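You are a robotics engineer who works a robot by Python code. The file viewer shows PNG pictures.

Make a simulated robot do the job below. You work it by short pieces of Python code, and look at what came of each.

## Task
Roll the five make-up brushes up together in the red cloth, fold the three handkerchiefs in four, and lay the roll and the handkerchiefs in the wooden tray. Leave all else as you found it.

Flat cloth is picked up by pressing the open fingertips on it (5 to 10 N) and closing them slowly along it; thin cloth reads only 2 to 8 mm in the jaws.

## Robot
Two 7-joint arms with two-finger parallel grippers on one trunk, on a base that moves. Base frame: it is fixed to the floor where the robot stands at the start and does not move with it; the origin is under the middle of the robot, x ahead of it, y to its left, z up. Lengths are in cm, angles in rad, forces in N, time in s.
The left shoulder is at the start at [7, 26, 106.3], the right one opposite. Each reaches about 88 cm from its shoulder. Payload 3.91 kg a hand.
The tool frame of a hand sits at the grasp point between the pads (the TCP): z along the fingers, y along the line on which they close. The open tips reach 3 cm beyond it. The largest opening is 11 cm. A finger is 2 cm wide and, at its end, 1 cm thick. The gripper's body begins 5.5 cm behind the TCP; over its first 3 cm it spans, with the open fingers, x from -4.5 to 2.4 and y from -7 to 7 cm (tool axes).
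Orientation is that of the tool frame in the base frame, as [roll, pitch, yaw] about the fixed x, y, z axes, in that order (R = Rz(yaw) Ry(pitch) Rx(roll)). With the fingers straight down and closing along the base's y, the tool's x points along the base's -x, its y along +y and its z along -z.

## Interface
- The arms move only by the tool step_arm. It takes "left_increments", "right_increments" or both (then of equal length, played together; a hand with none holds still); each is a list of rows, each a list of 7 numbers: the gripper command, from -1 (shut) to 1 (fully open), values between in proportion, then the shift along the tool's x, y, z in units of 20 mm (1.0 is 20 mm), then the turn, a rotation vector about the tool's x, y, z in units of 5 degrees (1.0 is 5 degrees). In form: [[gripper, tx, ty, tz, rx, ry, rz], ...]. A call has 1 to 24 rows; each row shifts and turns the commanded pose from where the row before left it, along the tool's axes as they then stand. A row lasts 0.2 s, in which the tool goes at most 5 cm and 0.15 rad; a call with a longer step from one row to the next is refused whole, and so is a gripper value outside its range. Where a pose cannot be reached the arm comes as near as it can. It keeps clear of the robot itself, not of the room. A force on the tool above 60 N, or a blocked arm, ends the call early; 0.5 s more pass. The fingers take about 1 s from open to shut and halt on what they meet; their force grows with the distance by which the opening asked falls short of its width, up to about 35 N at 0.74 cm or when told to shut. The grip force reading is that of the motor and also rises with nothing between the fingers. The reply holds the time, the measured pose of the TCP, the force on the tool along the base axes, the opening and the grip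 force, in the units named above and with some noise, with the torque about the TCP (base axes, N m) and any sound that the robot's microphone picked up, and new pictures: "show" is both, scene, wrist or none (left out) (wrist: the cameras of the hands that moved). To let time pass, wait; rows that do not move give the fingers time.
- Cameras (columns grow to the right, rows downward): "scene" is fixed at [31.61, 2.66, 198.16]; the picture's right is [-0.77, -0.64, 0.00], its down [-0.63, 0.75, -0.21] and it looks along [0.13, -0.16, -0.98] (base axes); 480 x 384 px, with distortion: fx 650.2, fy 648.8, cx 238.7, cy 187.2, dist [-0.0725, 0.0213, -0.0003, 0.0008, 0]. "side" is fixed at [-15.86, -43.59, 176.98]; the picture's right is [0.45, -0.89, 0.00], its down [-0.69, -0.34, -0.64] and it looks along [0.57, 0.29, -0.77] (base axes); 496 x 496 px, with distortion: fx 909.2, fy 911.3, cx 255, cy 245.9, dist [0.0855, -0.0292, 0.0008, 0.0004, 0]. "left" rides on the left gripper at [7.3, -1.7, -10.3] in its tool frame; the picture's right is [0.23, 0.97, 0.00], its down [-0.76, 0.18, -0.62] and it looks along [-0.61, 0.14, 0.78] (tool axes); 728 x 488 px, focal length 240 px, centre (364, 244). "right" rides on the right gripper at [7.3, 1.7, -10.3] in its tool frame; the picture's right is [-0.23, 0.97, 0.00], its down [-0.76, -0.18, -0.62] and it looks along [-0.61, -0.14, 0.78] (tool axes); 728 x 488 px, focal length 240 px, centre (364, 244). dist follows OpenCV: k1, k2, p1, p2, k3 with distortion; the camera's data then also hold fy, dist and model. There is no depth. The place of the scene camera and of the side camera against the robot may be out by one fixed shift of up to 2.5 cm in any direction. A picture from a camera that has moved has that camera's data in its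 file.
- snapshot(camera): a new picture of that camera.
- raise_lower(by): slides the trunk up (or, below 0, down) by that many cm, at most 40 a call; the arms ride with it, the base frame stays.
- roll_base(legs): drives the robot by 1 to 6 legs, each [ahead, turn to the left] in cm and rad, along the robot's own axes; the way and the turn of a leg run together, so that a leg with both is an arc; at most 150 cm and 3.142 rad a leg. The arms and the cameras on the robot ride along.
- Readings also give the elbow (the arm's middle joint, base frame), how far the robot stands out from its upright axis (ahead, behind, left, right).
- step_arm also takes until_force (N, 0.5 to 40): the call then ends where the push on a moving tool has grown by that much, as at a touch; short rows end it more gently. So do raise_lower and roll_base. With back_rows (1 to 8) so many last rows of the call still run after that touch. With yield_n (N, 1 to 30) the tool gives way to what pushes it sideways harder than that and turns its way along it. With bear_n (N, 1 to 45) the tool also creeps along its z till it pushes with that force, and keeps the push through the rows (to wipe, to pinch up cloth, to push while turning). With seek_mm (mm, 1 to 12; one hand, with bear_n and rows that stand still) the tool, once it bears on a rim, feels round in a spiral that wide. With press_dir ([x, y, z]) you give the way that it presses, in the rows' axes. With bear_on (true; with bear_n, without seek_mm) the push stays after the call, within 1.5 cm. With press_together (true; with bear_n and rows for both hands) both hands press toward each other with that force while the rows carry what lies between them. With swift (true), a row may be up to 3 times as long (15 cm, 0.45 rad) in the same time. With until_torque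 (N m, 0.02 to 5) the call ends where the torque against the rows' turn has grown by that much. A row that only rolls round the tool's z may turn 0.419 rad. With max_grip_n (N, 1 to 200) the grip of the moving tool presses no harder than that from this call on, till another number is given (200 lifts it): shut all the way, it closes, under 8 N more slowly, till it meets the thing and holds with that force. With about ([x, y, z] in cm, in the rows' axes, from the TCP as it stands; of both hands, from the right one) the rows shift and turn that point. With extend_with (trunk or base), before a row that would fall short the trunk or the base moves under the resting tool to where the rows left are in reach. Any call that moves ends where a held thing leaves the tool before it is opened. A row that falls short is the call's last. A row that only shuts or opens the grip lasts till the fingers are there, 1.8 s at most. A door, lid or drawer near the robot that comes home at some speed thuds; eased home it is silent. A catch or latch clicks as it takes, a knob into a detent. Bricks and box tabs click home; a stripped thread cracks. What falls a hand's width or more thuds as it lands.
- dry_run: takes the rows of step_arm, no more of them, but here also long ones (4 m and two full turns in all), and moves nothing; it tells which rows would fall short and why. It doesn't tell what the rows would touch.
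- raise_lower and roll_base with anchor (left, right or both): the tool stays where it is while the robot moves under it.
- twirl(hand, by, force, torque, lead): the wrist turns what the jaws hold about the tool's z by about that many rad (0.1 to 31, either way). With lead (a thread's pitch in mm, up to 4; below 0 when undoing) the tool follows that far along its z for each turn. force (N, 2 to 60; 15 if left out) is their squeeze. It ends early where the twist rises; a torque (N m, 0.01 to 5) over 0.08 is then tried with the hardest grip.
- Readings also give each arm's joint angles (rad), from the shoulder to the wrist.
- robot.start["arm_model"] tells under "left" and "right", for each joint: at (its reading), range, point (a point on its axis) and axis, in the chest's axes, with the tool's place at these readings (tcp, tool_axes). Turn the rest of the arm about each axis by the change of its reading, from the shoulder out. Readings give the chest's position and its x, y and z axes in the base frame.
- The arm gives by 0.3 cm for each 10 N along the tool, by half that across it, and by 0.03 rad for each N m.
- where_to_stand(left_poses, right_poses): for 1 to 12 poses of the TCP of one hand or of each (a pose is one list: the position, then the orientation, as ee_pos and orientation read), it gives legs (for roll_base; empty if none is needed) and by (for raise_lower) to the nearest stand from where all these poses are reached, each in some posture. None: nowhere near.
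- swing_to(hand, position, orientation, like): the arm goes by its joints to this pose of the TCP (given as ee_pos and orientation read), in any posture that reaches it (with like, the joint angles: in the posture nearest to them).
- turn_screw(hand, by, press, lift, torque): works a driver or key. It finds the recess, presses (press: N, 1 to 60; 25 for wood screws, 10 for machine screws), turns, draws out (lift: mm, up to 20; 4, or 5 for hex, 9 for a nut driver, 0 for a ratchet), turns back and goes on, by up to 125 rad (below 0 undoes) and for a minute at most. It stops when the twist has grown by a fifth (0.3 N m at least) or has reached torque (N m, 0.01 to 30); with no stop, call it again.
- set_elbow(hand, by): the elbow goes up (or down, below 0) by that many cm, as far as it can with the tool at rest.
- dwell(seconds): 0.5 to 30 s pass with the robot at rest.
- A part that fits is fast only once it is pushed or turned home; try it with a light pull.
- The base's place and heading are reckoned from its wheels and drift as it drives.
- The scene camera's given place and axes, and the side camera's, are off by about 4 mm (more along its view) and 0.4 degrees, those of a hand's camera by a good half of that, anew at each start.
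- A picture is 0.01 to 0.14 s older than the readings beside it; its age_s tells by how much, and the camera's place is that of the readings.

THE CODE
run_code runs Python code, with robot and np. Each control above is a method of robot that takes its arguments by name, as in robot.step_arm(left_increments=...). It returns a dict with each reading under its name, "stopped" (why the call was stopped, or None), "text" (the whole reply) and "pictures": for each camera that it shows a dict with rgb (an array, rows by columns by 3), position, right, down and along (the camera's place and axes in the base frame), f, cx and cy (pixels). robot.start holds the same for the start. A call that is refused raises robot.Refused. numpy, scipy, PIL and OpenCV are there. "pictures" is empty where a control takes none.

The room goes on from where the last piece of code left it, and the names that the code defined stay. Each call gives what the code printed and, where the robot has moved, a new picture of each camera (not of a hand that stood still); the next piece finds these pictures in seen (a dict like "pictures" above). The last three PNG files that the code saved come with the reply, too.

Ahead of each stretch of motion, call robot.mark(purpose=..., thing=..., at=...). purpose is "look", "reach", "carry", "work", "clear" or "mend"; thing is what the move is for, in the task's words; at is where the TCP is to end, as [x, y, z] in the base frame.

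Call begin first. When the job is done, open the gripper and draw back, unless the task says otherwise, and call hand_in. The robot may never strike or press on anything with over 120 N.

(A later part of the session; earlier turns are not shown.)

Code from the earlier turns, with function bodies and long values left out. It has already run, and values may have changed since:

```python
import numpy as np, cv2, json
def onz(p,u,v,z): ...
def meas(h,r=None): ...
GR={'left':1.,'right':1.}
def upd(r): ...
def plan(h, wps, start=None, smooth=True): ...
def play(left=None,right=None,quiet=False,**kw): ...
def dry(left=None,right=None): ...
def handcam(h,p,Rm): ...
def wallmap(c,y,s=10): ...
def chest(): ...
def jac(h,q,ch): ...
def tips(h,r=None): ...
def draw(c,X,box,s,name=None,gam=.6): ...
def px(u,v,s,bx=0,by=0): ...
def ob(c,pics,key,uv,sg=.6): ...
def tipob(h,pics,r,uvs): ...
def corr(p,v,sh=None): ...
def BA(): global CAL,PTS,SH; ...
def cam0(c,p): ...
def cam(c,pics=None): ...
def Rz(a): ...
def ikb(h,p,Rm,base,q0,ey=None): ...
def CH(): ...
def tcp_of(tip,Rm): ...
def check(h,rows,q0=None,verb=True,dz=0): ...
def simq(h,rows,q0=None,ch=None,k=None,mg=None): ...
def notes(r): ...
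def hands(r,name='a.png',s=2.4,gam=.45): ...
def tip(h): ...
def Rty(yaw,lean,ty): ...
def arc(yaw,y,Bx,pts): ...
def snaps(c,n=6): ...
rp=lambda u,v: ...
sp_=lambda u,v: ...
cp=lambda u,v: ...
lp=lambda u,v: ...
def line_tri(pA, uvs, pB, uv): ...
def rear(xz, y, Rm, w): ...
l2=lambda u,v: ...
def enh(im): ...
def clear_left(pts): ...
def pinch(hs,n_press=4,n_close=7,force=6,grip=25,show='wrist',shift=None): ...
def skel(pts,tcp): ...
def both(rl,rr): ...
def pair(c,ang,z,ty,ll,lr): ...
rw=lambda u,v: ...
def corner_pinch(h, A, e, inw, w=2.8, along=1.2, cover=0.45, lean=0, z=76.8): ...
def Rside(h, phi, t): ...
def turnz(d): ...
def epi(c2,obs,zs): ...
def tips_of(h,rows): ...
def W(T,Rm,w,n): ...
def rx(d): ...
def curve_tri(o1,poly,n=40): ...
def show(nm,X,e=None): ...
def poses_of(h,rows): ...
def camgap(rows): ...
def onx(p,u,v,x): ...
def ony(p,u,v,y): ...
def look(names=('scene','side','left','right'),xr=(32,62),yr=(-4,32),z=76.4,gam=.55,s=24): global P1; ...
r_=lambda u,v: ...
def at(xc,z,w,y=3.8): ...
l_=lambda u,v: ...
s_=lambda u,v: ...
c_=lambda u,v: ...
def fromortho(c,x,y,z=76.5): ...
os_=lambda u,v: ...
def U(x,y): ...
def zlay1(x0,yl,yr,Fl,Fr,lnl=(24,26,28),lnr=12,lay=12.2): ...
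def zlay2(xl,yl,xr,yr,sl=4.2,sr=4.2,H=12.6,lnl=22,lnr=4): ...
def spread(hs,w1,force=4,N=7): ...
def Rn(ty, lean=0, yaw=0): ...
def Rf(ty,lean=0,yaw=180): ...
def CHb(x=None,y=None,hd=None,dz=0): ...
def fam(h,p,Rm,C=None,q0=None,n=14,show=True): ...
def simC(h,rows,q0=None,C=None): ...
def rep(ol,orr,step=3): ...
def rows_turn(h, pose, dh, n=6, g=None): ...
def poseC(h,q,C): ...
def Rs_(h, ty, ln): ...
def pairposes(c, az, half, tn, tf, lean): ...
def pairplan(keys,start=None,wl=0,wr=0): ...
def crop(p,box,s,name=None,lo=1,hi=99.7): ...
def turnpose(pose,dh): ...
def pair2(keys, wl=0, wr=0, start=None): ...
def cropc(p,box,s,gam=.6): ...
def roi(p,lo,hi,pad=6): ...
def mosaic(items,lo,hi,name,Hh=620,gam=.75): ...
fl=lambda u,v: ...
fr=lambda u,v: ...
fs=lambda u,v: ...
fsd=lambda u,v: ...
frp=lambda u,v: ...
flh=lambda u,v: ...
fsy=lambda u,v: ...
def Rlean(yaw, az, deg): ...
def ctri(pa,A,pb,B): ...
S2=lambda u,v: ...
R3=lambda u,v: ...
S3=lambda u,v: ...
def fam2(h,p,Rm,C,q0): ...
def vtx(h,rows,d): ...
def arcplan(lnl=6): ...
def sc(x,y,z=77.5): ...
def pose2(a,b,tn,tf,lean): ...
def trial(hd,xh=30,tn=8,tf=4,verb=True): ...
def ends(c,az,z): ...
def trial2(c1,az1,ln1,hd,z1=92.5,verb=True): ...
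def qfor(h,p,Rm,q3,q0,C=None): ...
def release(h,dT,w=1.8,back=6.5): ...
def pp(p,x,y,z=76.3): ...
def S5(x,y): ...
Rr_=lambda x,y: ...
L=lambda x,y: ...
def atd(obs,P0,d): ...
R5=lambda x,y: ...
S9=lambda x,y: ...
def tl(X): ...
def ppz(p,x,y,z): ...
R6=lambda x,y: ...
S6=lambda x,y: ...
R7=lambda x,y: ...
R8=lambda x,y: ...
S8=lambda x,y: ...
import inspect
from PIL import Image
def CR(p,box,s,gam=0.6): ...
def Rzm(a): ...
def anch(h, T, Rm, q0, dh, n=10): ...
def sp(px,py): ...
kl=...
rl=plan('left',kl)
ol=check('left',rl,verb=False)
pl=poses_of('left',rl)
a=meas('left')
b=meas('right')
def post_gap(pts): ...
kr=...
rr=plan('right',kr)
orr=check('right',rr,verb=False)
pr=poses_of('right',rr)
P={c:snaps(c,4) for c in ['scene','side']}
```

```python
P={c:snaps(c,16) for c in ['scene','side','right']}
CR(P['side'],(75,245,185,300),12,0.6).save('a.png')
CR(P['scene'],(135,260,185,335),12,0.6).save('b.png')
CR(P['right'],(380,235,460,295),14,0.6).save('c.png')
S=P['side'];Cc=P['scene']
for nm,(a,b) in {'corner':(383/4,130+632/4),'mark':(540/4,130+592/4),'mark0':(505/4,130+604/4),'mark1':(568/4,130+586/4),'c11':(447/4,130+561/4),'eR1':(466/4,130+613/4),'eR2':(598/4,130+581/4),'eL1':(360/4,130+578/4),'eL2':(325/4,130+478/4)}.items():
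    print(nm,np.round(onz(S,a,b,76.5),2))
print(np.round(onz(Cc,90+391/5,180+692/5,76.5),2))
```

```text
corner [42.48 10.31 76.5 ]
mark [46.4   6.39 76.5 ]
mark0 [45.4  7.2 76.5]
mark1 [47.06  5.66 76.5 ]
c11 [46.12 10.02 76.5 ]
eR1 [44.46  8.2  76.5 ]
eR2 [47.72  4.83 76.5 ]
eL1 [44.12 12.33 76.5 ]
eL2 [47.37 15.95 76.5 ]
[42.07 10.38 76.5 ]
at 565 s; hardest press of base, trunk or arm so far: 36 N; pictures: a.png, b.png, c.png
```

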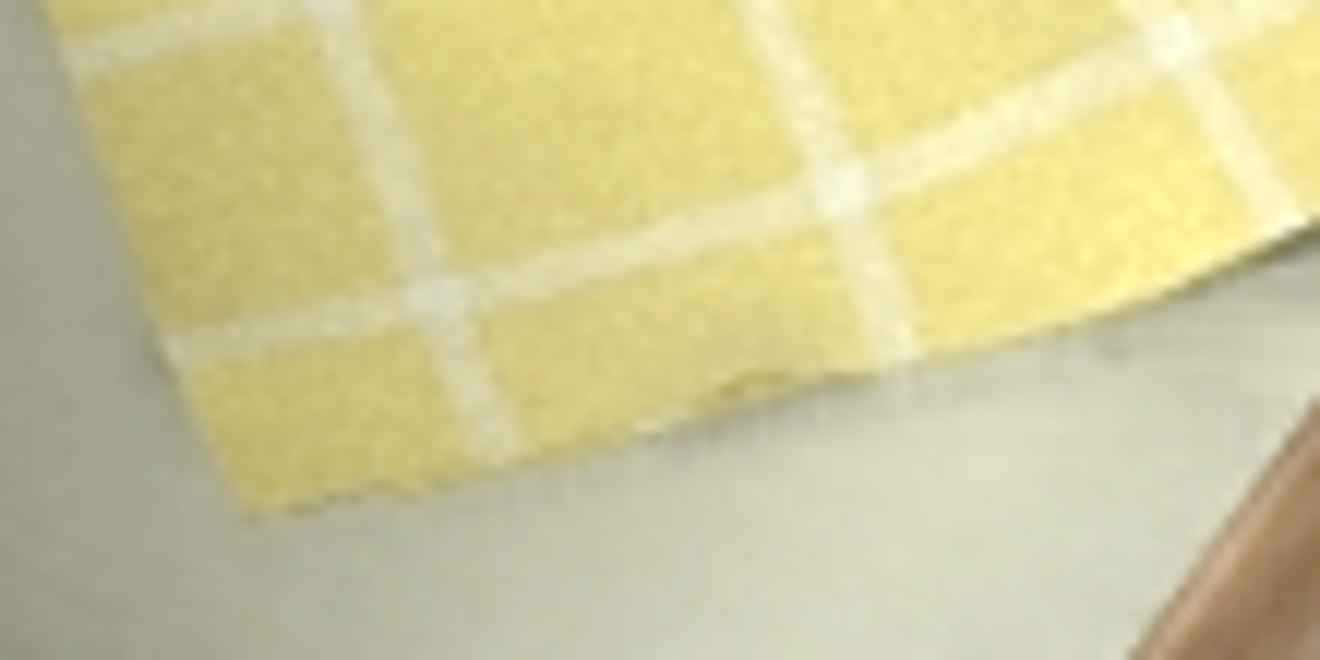

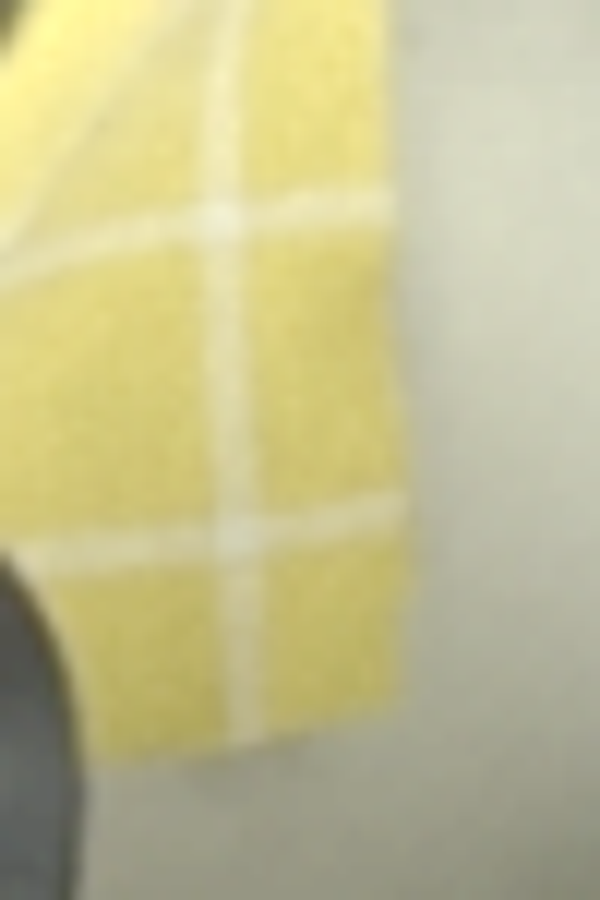

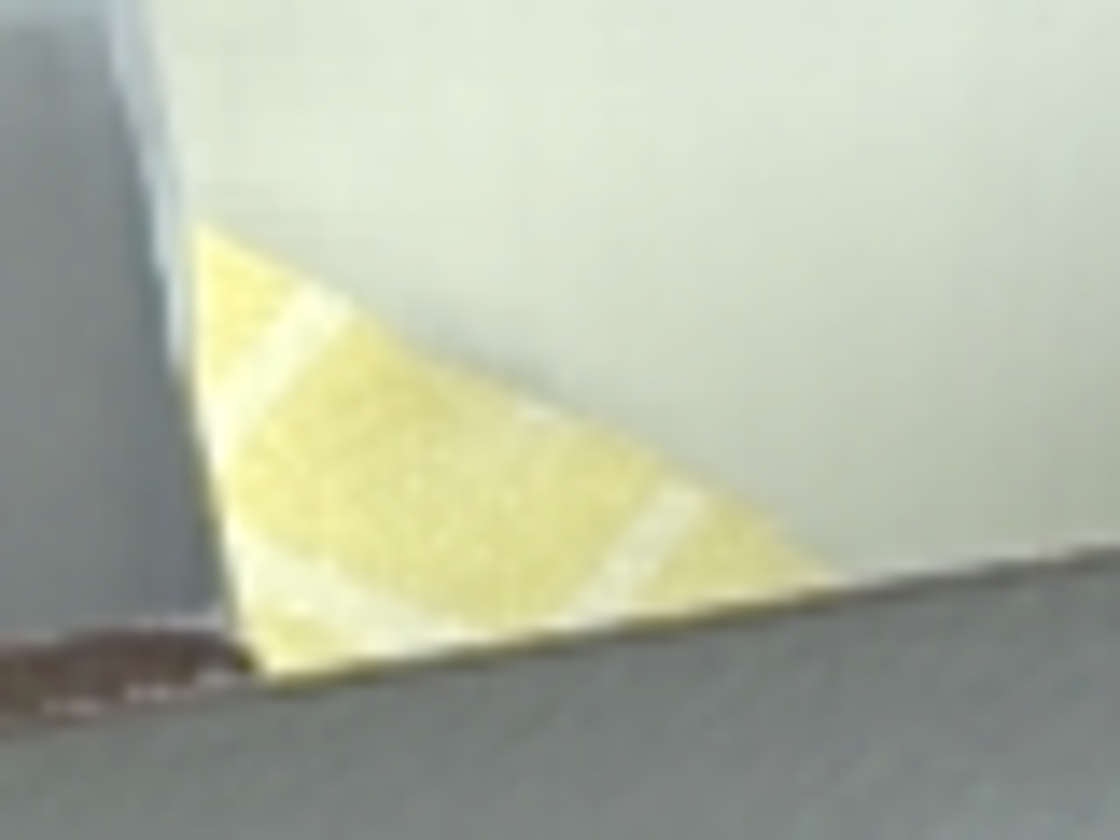

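```python
import dis,io,contextlib
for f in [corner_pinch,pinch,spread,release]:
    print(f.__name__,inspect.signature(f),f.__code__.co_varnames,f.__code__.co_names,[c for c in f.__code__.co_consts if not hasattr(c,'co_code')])
def brief_dis(f):
    out=[]
    for i in dis.get_instructions(f):
        if i.opname in('RESUME','PRECALL','CACHE','PUSH_NULL','POP_TOP','COPY_FREE_VARS','MAKE_CELL'): continue
        s=i.argrepr if i.argrepr else ''
        out.append({'LOAD_FAST':'','LOAD_CONST':'','LOAD_GLOBAL':'','LOAD_ATTR':'.','STORE_FAST':'=>','LOAD_DEREF':''}.get(i.opname,i.opname+':')+s.replace('NULL + ','').replace('NULL|self + ',''))
    print(' '.join(out))
brief_dis(corner_pinch); print(); brief_dis(pinch)
```

```text
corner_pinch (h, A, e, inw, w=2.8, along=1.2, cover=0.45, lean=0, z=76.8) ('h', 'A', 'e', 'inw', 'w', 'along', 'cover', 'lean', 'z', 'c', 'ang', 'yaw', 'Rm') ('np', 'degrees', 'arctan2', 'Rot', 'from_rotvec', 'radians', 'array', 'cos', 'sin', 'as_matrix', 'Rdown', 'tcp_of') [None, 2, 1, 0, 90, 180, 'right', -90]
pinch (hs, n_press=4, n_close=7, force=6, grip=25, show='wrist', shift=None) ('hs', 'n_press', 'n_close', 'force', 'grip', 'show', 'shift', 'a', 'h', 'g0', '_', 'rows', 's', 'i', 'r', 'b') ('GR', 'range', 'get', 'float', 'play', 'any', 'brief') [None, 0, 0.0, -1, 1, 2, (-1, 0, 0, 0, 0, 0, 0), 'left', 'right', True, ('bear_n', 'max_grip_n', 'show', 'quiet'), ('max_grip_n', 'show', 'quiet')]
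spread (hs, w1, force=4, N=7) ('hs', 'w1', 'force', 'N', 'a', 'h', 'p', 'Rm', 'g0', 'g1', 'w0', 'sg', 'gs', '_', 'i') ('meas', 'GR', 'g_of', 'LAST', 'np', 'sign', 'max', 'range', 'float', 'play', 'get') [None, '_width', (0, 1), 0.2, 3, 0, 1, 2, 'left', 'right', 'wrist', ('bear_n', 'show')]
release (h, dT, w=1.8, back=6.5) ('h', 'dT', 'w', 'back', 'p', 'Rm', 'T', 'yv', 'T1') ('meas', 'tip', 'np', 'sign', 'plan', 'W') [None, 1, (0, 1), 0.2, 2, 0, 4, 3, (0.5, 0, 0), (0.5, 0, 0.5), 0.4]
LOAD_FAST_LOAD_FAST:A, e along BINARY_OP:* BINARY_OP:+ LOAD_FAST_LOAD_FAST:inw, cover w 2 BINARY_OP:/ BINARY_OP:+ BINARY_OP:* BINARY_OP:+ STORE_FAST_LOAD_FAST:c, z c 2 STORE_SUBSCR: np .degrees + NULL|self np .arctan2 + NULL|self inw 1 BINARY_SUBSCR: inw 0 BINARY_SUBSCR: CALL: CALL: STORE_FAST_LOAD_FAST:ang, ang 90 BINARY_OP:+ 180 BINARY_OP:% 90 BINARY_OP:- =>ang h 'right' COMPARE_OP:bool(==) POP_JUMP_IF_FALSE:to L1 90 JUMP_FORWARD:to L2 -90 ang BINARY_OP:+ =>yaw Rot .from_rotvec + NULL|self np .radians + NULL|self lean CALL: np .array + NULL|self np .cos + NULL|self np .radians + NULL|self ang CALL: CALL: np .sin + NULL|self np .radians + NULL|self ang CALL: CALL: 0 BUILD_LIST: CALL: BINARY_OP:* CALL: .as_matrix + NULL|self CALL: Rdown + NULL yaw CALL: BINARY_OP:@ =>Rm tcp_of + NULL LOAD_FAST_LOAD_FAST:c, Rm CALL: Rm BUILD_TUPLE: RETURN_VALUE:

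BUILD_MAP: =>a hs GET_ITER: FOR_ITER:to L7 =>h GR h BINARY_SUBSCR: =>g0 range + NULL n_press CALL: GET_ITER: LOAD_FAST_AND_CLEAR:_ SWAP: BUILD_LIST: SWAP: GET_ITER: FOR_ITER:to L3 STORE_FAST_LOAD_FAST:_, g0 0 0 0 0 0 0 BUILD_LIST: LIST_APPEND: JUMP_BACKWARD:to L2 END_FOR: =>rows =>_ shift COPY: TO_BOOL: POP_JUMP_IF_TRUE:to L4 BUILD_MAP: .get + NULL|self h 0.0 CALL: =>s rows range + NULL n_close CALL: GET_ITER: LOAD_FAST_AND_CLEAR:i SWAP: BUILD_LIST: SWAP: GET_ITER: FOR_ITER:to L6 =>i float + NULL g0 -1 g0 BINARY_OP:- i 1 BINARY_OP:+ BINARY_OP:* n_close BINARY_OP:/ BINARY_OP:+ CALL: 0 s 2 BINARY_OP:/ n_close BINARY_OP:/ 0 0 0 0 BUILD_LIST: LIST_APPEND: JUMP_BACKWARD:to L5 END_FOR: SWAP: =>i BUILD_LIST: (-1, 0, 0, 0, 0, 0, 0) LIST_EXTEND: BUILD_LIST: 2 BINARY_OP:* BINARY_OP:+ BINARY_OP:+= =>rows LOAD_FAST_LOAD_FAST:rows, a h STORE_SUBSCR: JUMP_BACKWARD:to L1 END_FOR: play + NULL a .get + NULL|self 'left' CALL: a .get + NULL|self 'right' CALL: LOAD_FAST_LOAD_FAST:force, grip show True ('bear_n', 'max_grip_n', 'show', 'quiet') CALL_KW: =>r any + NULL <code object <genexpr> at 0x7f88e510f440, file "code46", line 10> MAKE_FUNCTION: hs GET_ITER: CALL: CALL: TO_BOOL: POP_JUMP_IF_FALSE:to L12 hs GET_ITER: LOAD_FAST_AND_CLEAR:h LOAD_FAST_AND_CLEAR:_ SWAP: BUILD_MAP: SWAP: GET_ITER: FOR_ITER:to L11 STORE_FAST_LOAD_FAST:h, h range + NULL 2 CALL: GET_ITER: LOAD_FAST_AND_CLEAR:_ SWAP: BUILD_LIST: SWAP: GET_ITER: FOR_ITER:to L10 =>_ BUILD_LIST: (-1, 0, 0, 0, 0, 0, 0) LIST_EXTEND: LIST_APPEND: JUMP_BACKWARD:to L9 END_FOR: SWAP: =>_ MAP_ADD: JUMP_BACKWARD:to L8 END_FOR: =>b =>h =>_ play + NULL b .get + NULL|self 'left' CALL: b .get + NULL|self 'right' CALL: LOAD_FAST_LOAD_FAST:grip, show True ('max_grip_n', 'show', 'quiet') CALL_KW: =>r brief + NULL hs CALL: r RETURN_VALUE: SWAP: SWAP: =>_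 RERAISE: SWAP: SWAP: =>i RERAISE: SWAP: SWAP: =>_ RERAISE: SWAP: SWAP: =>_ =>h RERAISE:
at 565 s; hardest press of base, trunk or arm so far: 36 N; pictures: none, as the robot has not moved
```

```python
kl=[W([53.5,26.3,81.5],Rty(-102,13,-12),0,6),W([53.5,26.3,81.5],Rty(-102,13,-12),0,3),W([53.5,26.3,81.5],Rty(-102,13,-12),0,11)]
kr=[W([61,-5.3,79.3],Rty(100,0,0),0,6),W([61,-5.5,79.5],Rty(100,0,0),2.4,3),W([59,-5.5,85],Rty(92,3,-2),2.8,4),W([45.5,5.5,83],Rlean(55,235,7),2.8,7)]
rl=plan('left',kl); rr=plan('right',kr)
ol=check('left',rl,verb=False); orr=check('right',rr,verb=False)
print([round(float(clear_left(x[1])[1]),1) for x in ol])
print([round(float(post_gap(x[1])),1) for x in orr])
ok=both(rl,rr)
rep(ol,orr,3)
```

```text
[6.4, 6.0, 5.7, 5.3, 5.0, 4.7, 4.7, 4.7, 4.7, 4.7, 4.7, 4.7, 4.7, 4.7, 4.7, 4.7, 4.7, 4.7, 4.7, 4.7]
[4.2, 4.2, 4.2, 4.3, 4.4, 4.3, 4.2, 4.0, 4.0, 3.7, 3.7, 3.9, 3.9, 4.0, 4.7, 6.1, 8.2, 10.6, 12.4, 13.1]
left: end elbow [ 25.38  27.25 115.68] q [ 2.08 -0.07 -2.17  1.32 -1.11  0.34  0.64] err 0.00 elbow ymax/xmax 27.2/25.4 gaps wall/dryer [7.65 4.67]
right: end elbow [ 52.   -19.02 118.36] q [ 2.14  0.25 -1.87  2.03 -1.17  0.31  2.95] err 0.00 elbow ymax/xmax -19.0/55.3
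arm-arm min 15.3 end 15.3
dry: every row is in reach
0 [ 2.17 -0.11 -2.22  1.41 -1.15  0.4   0.9 ] [ 24.  25. 119.] 0.0 | [ 2.24  0.53 -2.09  1.96 -1.18  0.63  1.85] [ 54. -30. 119.] 0.0 24.6
3 [ 2.12 -0.1  -2.22  1.34 -1.1   0.37  0.76] [ 25.  26. 117.] 0.0 | [ 2.17  0.5  -2.19  1.81 -1.16  0.5   1.65] [ 55. -28. 117.] 0.0 25.7
6 [ 2.09 -0.08 -2.2   1.32 -1.08  0.36  0.66] [ 25.  27. 116.] 0.0 | [ 2.13  0.5  -2.19  1.77 -1.15  0.41  1.58] [ 55. -28. 116.] 0.0 26.9
9 [ 2.08 -0.08 -2.18  1.32 -1.09  0.35  0.65] [ 25.  27. 116.] 0.0 | [ 2.15  0.52 -2.17  1.79 -1.18  0.41  1.62] [ 55. -29. 116.] 0.0 27.2
12 [ 2.08 -0.08 -2.18  1.32 -1.1   0.34  0.65] [ 25.  27. 116.] 0.0 | [ 2.24  0.55 -2.11  1.87 -1.21  0.44  1.79] [ 54. -31. 119.] 0.0 27.5
15 [ 2.08 -0.07 -2.17  1.32 -1.11  0.34  0.64] [ 25.  27. 116.] 0.0 | [ 2.2   0.46 -1.99  2.   -1.18  0.38  2.32] [ 54. -27. 119.] 0.0 21.9
18 [ 2.08 -0.07 -2.17  1.32 -1.11  0.34  0.64] [ 25.  27. 116.] 0.0 | [ 2.15  0.27 -1.89  2.03 -1.16  0.32  2.84] [ 52. -20. 119.] 0.0 15.7
19 [ 2.08 -0.07 -2.17  1.32 -1.11  0.34  0.64] [ 25.  27. 116.] 0.0 | [ 2.14  0.25 -1.87  2.03 -1.17  0.31  2.95] [ 52. -19. 118.] 0.0 15.3
at 565 s; hardest press of base, trunk or arm so far: 36 N; pictures: scene, side
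```

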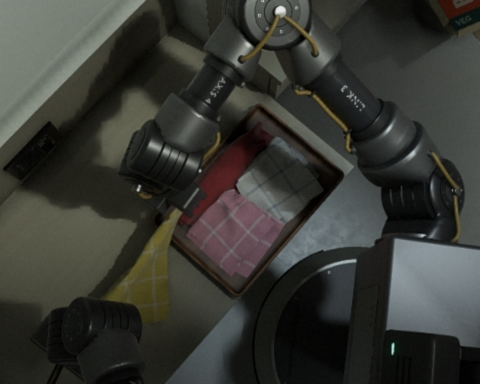

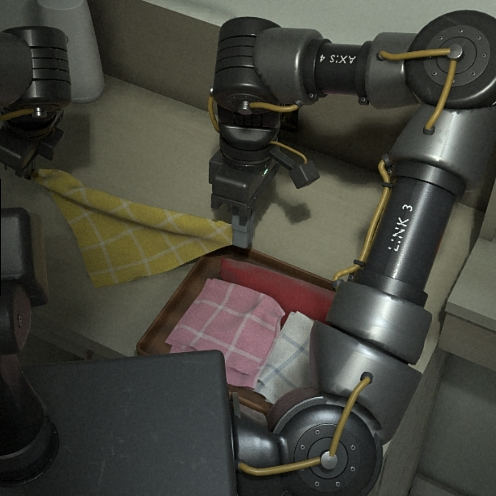

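```python
TL,RL=[51,26.6,81],Rty(-98,14,-12)
kl=[W(TL,RL,0,7),W(TL,RL,0,3),W(TL,RL,0,11)]
kr=[W([63.6,-3.3,79.0],Rty(110,0,-3),0,7),W([63.6,-3.5,79.2],Rty(110,0,-3),2.4,3),W([61.5,-4,84.5],Rty(102,3,-4),2.8,4),W([45,3,83],Rlean(70,250,7),2.8,7)]
rl=plan('left',kl); rr=plan('right',kr)
ol=check('left',rl,verb=False); orr=check('right',rr,verb=False)
cl=min(clear_left(x[1])[1] for x in ol); pg=min(post_gap(x[1]) for x in orr)
ok=both(rl,rr); print(cl,pg,max(x[0][6] for x in orr))
pl=poses_of('left',rl);pr=poses_of('right',rr)
print([round(float(np.linalg.norm((a[0]+a[1][:,2]*1.5)-(b[0]+b[1][:,2]*1.5))),1) for a,b in zip(pl[:8],pr[:8])])
if ok and cl>2 and pg>2 and max(x[0][6] for x in orr)<2.85:
    play(rl[:7],rr[:7],quiet=True)
    robot.mark(purpose='reach',thing='yellow handkerchief, upper side corner',at=[45,3,86])
    play(rl[7:],rr[7:])
    P={c:snaps(c,8) for c in ['scene','side','right']}
    CR(P['side'],(0,130,300,340),4,0.6).save('a.png')
    CR(P['right'],(200,60,540,330),4,0.6).save('b.png')
```

```text
left: end elbow [ 24.2   28.63 116.68] q [ 2.1  -0.03 -2.17  1.46 -1.1   0.28  0.79] err 0.00 elbow ymax/xmax 28.6/24.4 gaps wall/dryer [6.27 5.64]
right: end elbow [ 52.84 -21.74 118.38] q [ 2.15  0.33 -1.86  2.13 -1.15  0.3   2.72] err 0.00 elbow ymax/xmax -21.7/55.3
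arm-arm min 18.1 end 18.1
dry: every row is in reach
5.6406789986601 4.329500974119953 2.7175467840785257
[33.1, 32.7, 32.4, 32.1, 32.1, 32.2, 32.3, 32.3]
left pos [50.4  25.85 83.78] F [0.6 0.8 0.2] w 0.17 gf 31.0 elb [ 24.2  27.7 117.5] q [ 2.13 -0.05 -2.23  1.47 -1.04  0.31  0.83]
right pos [44.88  2.76 85.96] F [-0.3 -0.4 -0.4] w 2.84 gf 0.0 elb [ 52.9 -21.7 118.4] q [ 2.15  0.33 -1.86  2.13 -1.15  0.3   2.72]
at 570 s; hardest press of base, trunk or arm so far: 36 N; pictures: scene, right, left, side, a.png, b.png
```

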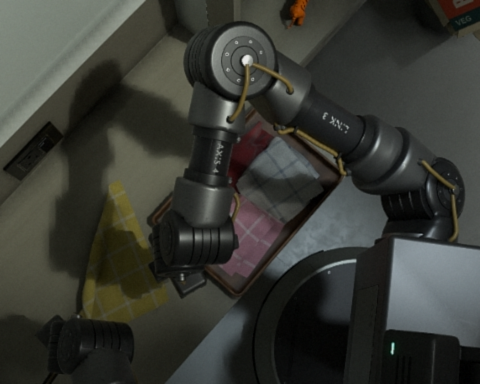

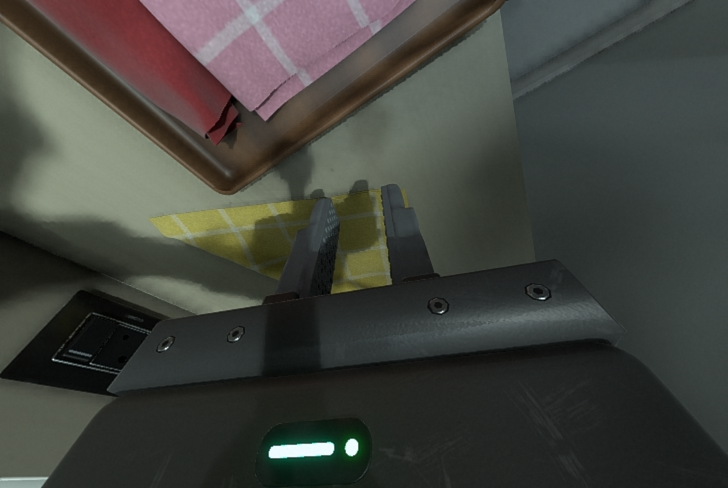

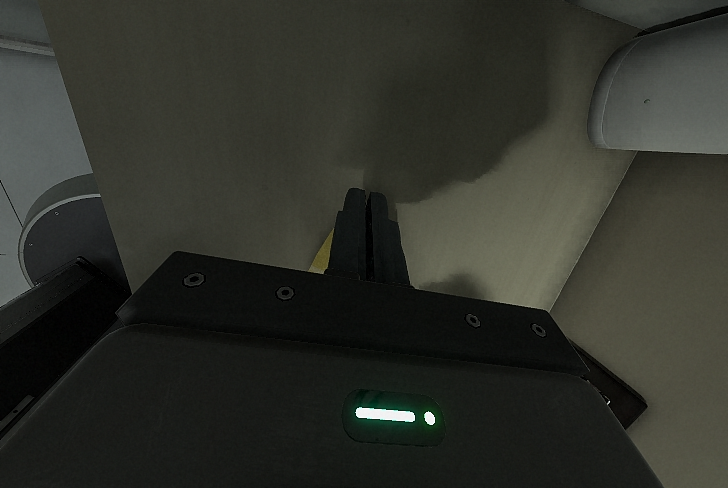

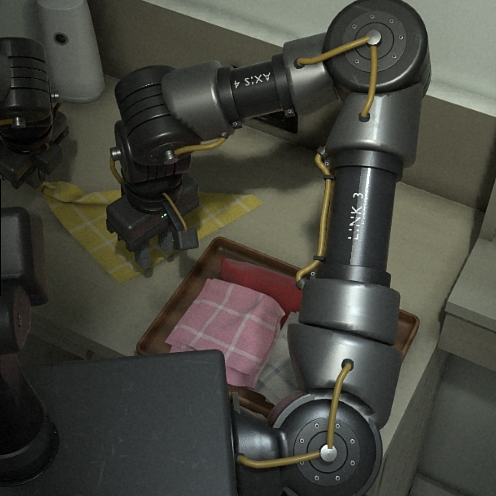

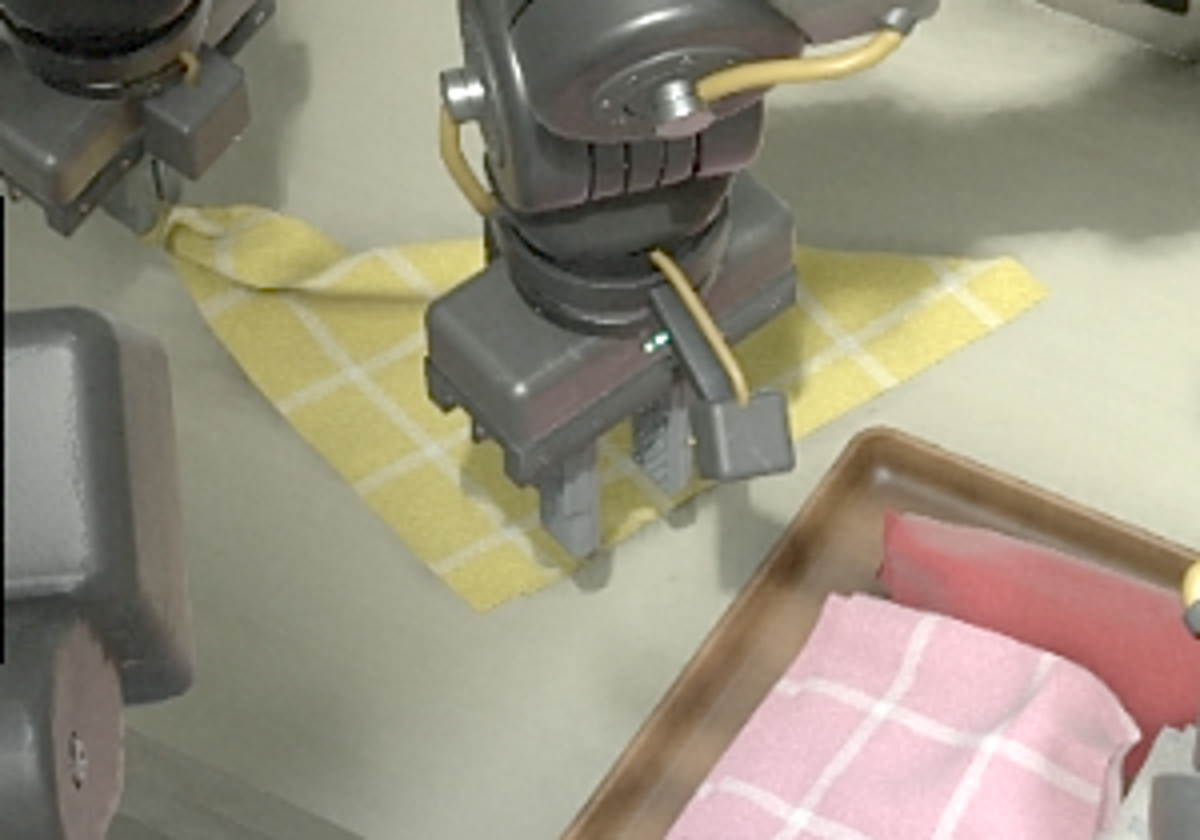

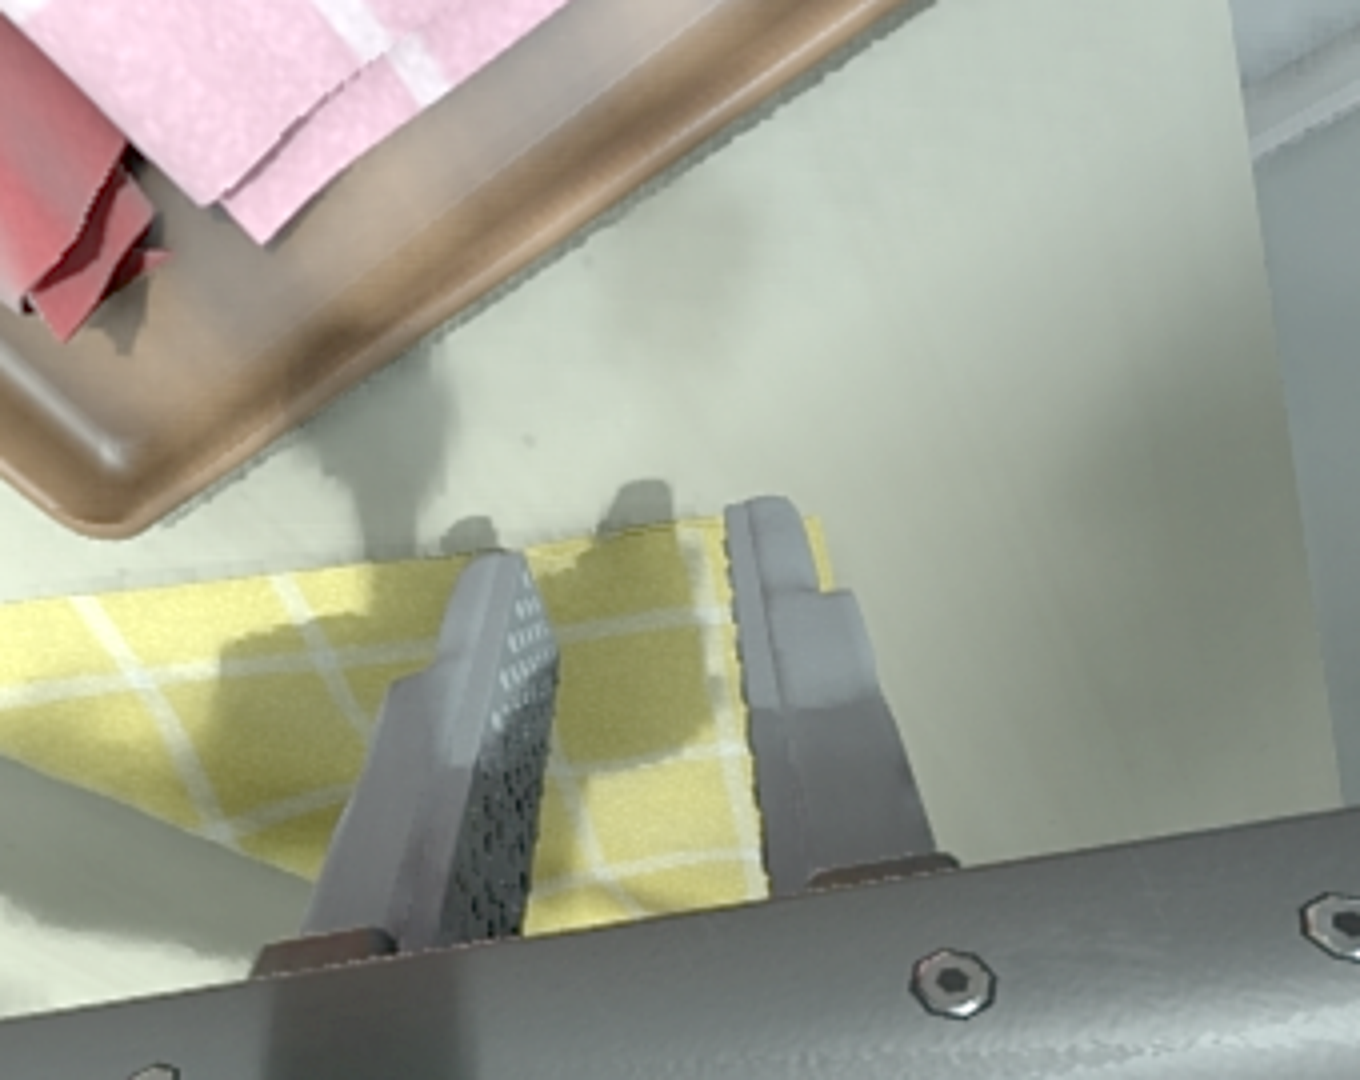

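```python
P['right']=snaps('right',16); Rr=P['right']; S=P['side']
CR(Rr,(300,170,420,230),12,0.7).save('a.png')
def rp(a,b,z=76.45): return onz(Rr,200+a/4,60+b/4,z)
for nm,ab in {'corner':(821,517),'edge1':(831,585),'s1':(690,531),'c11':(709,615),'c12':(732,752),'c13':(750,857),'s2':(505,548),'s3':(280,577),'s4':(82,597)}.items(): print(nm,np.round(rp(*ab),2))
for nm,(a,b) in {'corner':(482,611),'eL1':(437,572),'eL2':(360,492),'eL3':(282,413),'c11':(509,533),'D':(1048,291)}.items(): print('side',nm,np.round(onz(S,a/4,130+b/4,76.45),2))
```

```text
corner [43.45  7.81 76.45]
edge1 [44.09  9.67 76.45]
s1 [46.12  6.44 76.45]
c11 [47.01  8.79 76.45]
c12 [49.   13.4  76.45]
c13 [50.97 17.99 76.45]
s2 [49.92  4.42 76.45]
s3 [54.81  2.07 76.45]
s4 [59.11 -0.16 76.45]
side corner [44.81  7.78 76.45]
side eL1 [45.57 10.1  76.45]
side eL2 [47.42 14.5  76.45]
side eL3 [49.27 19.07 76.45]
side c11 [48.19  8.78 76.45]
side D [67.15 -3.12 76.45]
at 570 s; hardest press of base, trunk or arm so far: 36 N; pictures: a.png
```

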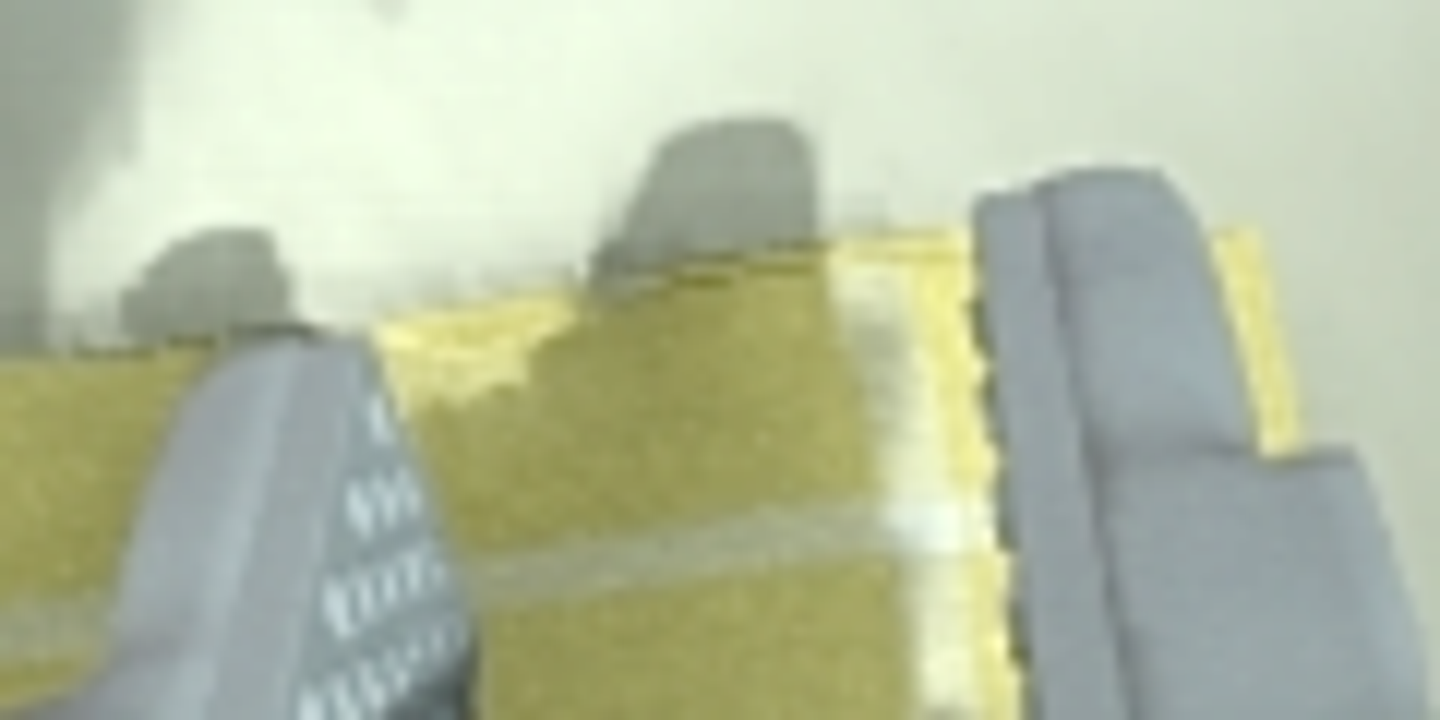

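```python
A=np.array([43.45,7.81,76.45]); az=np.radians(66.5)
e=np.array([np.cos(az),np.sin(az),0]); inw=np.array([np.sin(az),-np.cos(az),0])
c=A+e*1.25+inw*(0.45+1.4); c[2]=76.85
Rp=Rlean(66.5,246.5,3)
rr=plan('right',[W(c+np.array([0,-0.3,1.8]),Rp,2.8,4),W(c,Rp,2.8,3)])
o=check('right',rr)
ol=check('left',[[-1,0,0,0,0,0,0]]*len(rr),verb=False); rep(ol,o,6)
robot.mark(purpose='reach',thing='yellow handkerchief, upper side corner',at=[float(x) for x in tcp_of(c,Rp)])
play(None,rr,quiet=True,show='none') if False else play(None,rr)
g=GR['right']
robot.mark(purpose='work',thing='yellow handkerchief, upper side corner',at=[float(x) for x in tcp_of(c+e*1.6,Rp)])
rows=[[g,0,0,0,0,0,0]]*3+[[g,-0.2,0,0,0,0,0]]*4+[[g,0,0,0,0,0,0]]
play(None,rows,bear_n=5)
print(tip('right'))
P={c_:snaps(c_,8) for c_ in ['side','right']}
CR(P['side'],(80,200,230,310),8,0.6).save('a.png')
CR(P['right'],(240,120,480,280),6,0.6).save('b.png')
```

```text
right: end elbow [ 52.78 -14.65 113.58] q [ 1.99  0.17 -1.92  1.89 -1.16  0.27  2.68] err 0.00 elbow ymax/xmax -14.6/52.8
0 [ 2.13 -0.05 -2.21  1.47 -1.05  0.31  0.82] [ 24.  28. 117.] 0.0 | [ 2.13  0.3  -1.87  2.09 -1.15  0.31  2.72] [ 53. -21. 118.] 0.0 16.9
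6 [ 2.11 -0.03 -2.18  1.46 -1.09  0.29  0.8 ] [ 24.  28. 117.] 0.0 | [ 1.99  0.17 -1.92  1.89 -1.16  0.27  2.68] [ 53. -15. 114.] 0.0 12.8
6 [ 2.11 -0.03 -2.18  1.46 -1.09  0.29  0.8 ] [ 24.  28. 117.] 0.0 | [ 1.99  0.17 -1.92  1.89 -1.16  0.27  2.68] [ 53. -15. 114.] 0.0 12.8
right pos [45.63  8.05 79.84] F [-0.4 -0.2 -0.5] w 2.84 gf 0.1 elb [ 52.6 -14.8 114.1] q [ 2.01  0.16 -1.95  1.89 -1.12  0.28  2.68]
right pos [46.21  9.54 79.19] F [-1.4 -0.8  5.3] w 2.81 gf 0.2 elb [ 52.2 -13.5 113.4] q [ 1.99  0.13 -1.96  1.81 -1.13  0.28  2.65]
[46.27  9.68 76.19]
at 574 s; hardest press of base, trunk or arm so far: 36 N; pictures: scene, right, side, a.png, b.png
```

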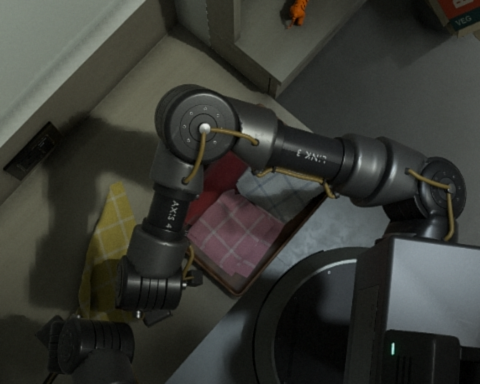

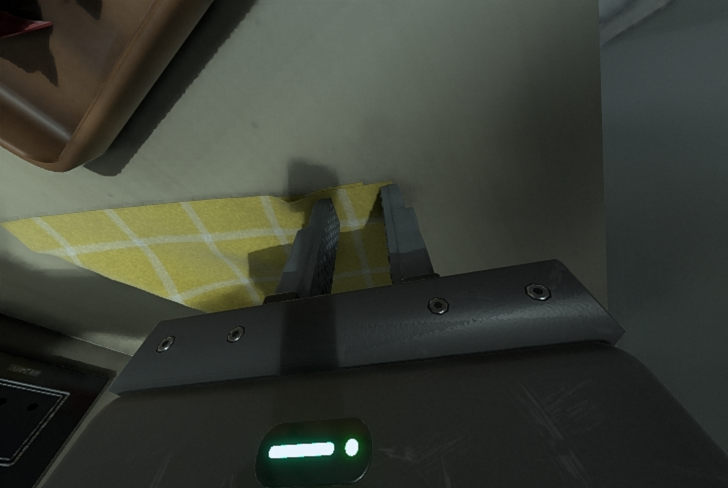

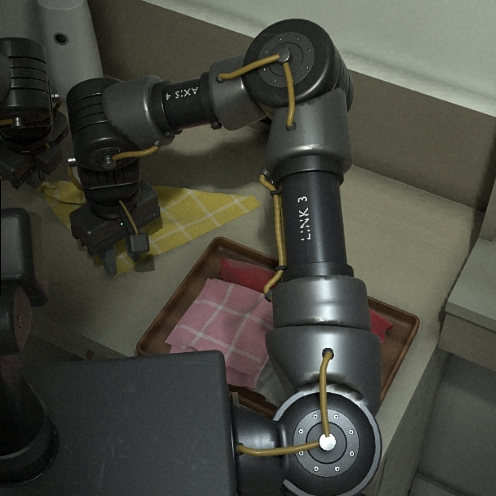

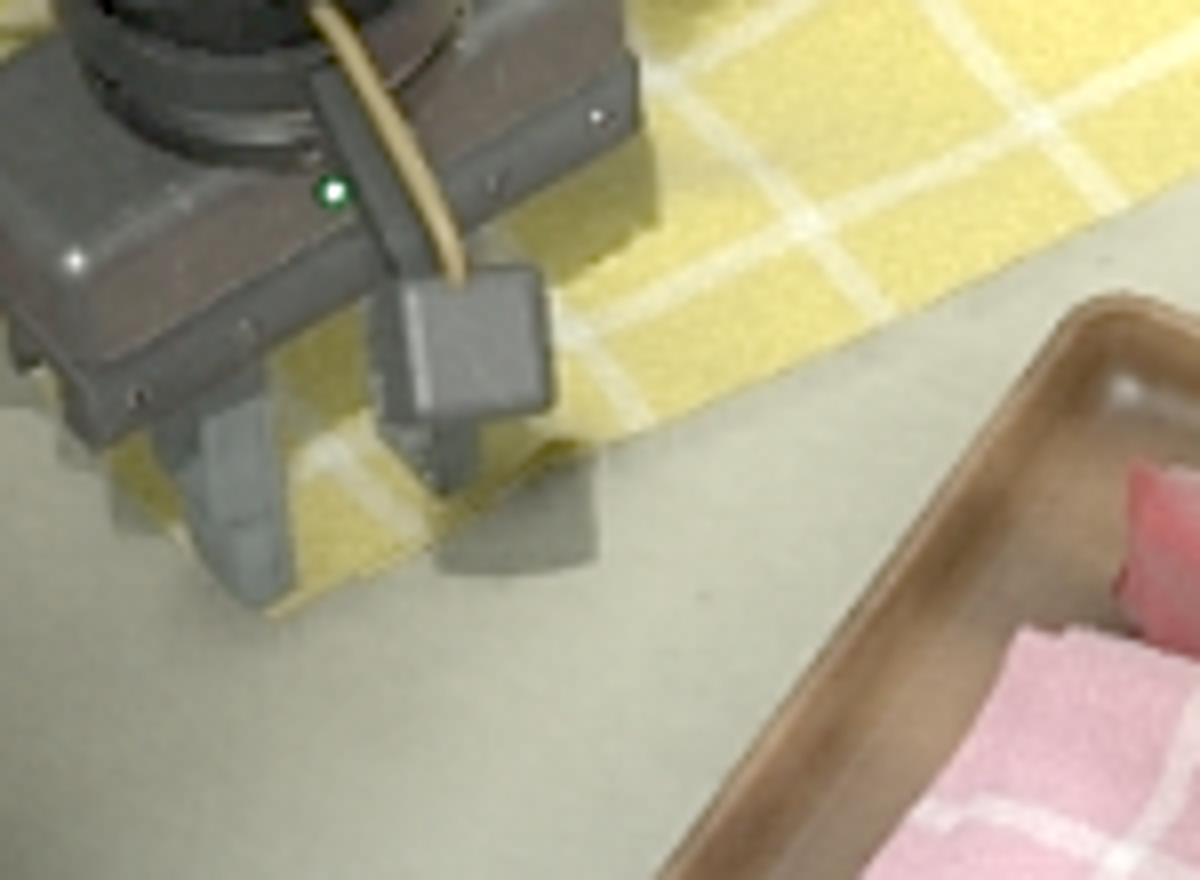

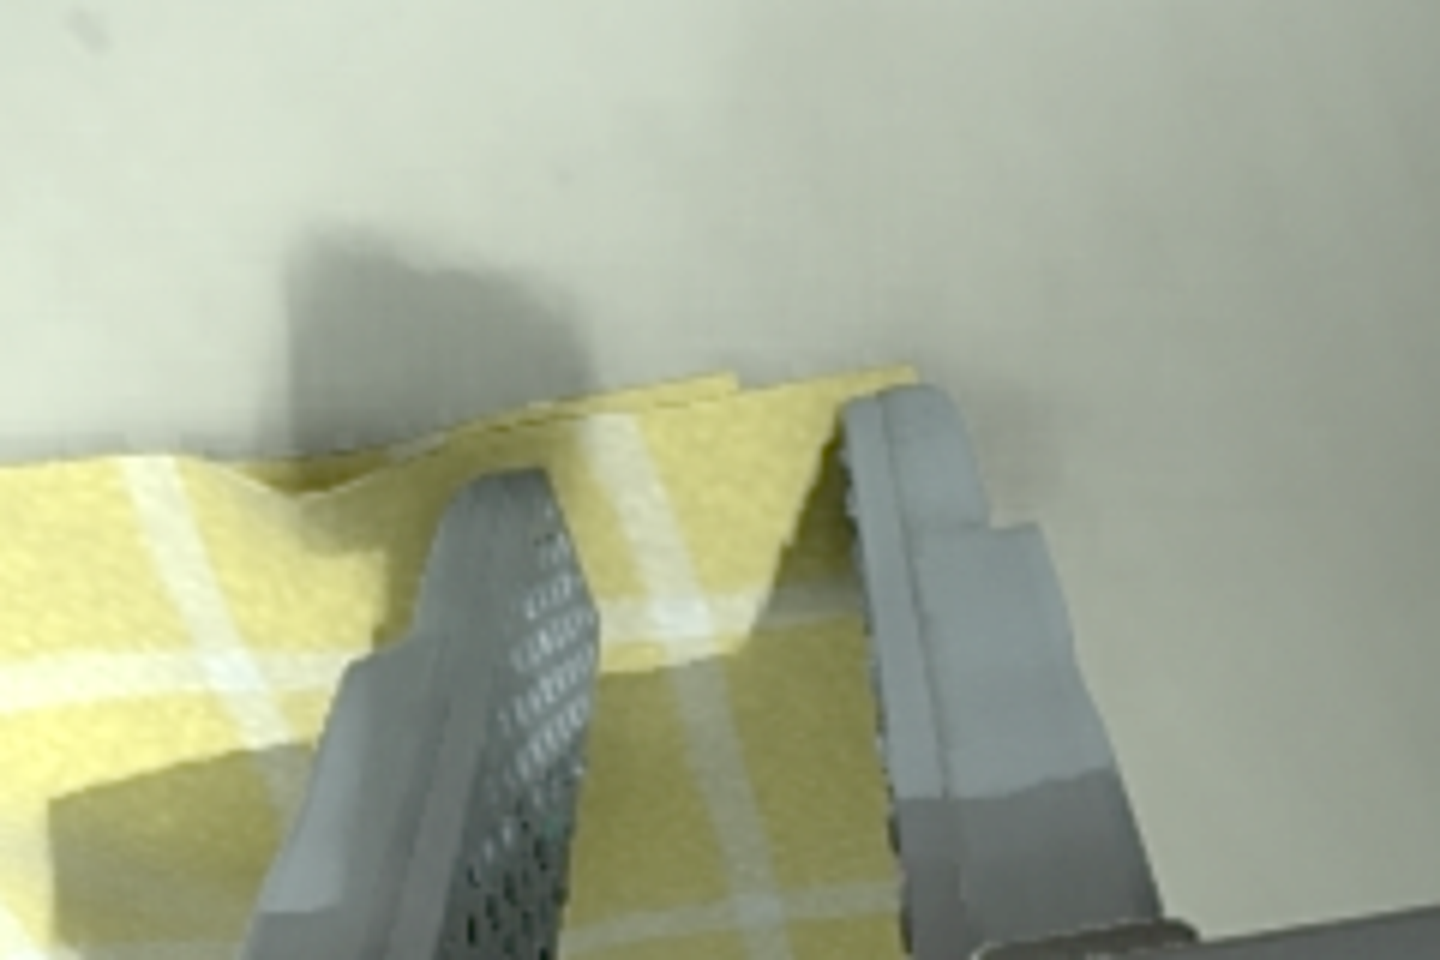

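```python
P={c_:snaps(c_,24) for c_ in ['side','right']}
CR(P['right'],(255,172,405,222),10,0.8).save('a.png')
import cv2
im=P['right']['rgb'].astype(np.float32)[175:215,260:340]
im=cv2.resize(im,None,fx=18,fy=18,interpolation=cv2.INTER_CUBIC)
im=(im-im.min())/(np.percentile(im,99.5)-im.min())
Image.fromarray(np.uint8(np.clip(im,0,1)*255)).save('b.png')
CR(P['side'],(110,245,175,285),20,0.7).save('c.png')
```

```text
at 574 s; hardest press of base, trunk or arm so far: 36 N; pictures: a.png, b.png, c.png
```

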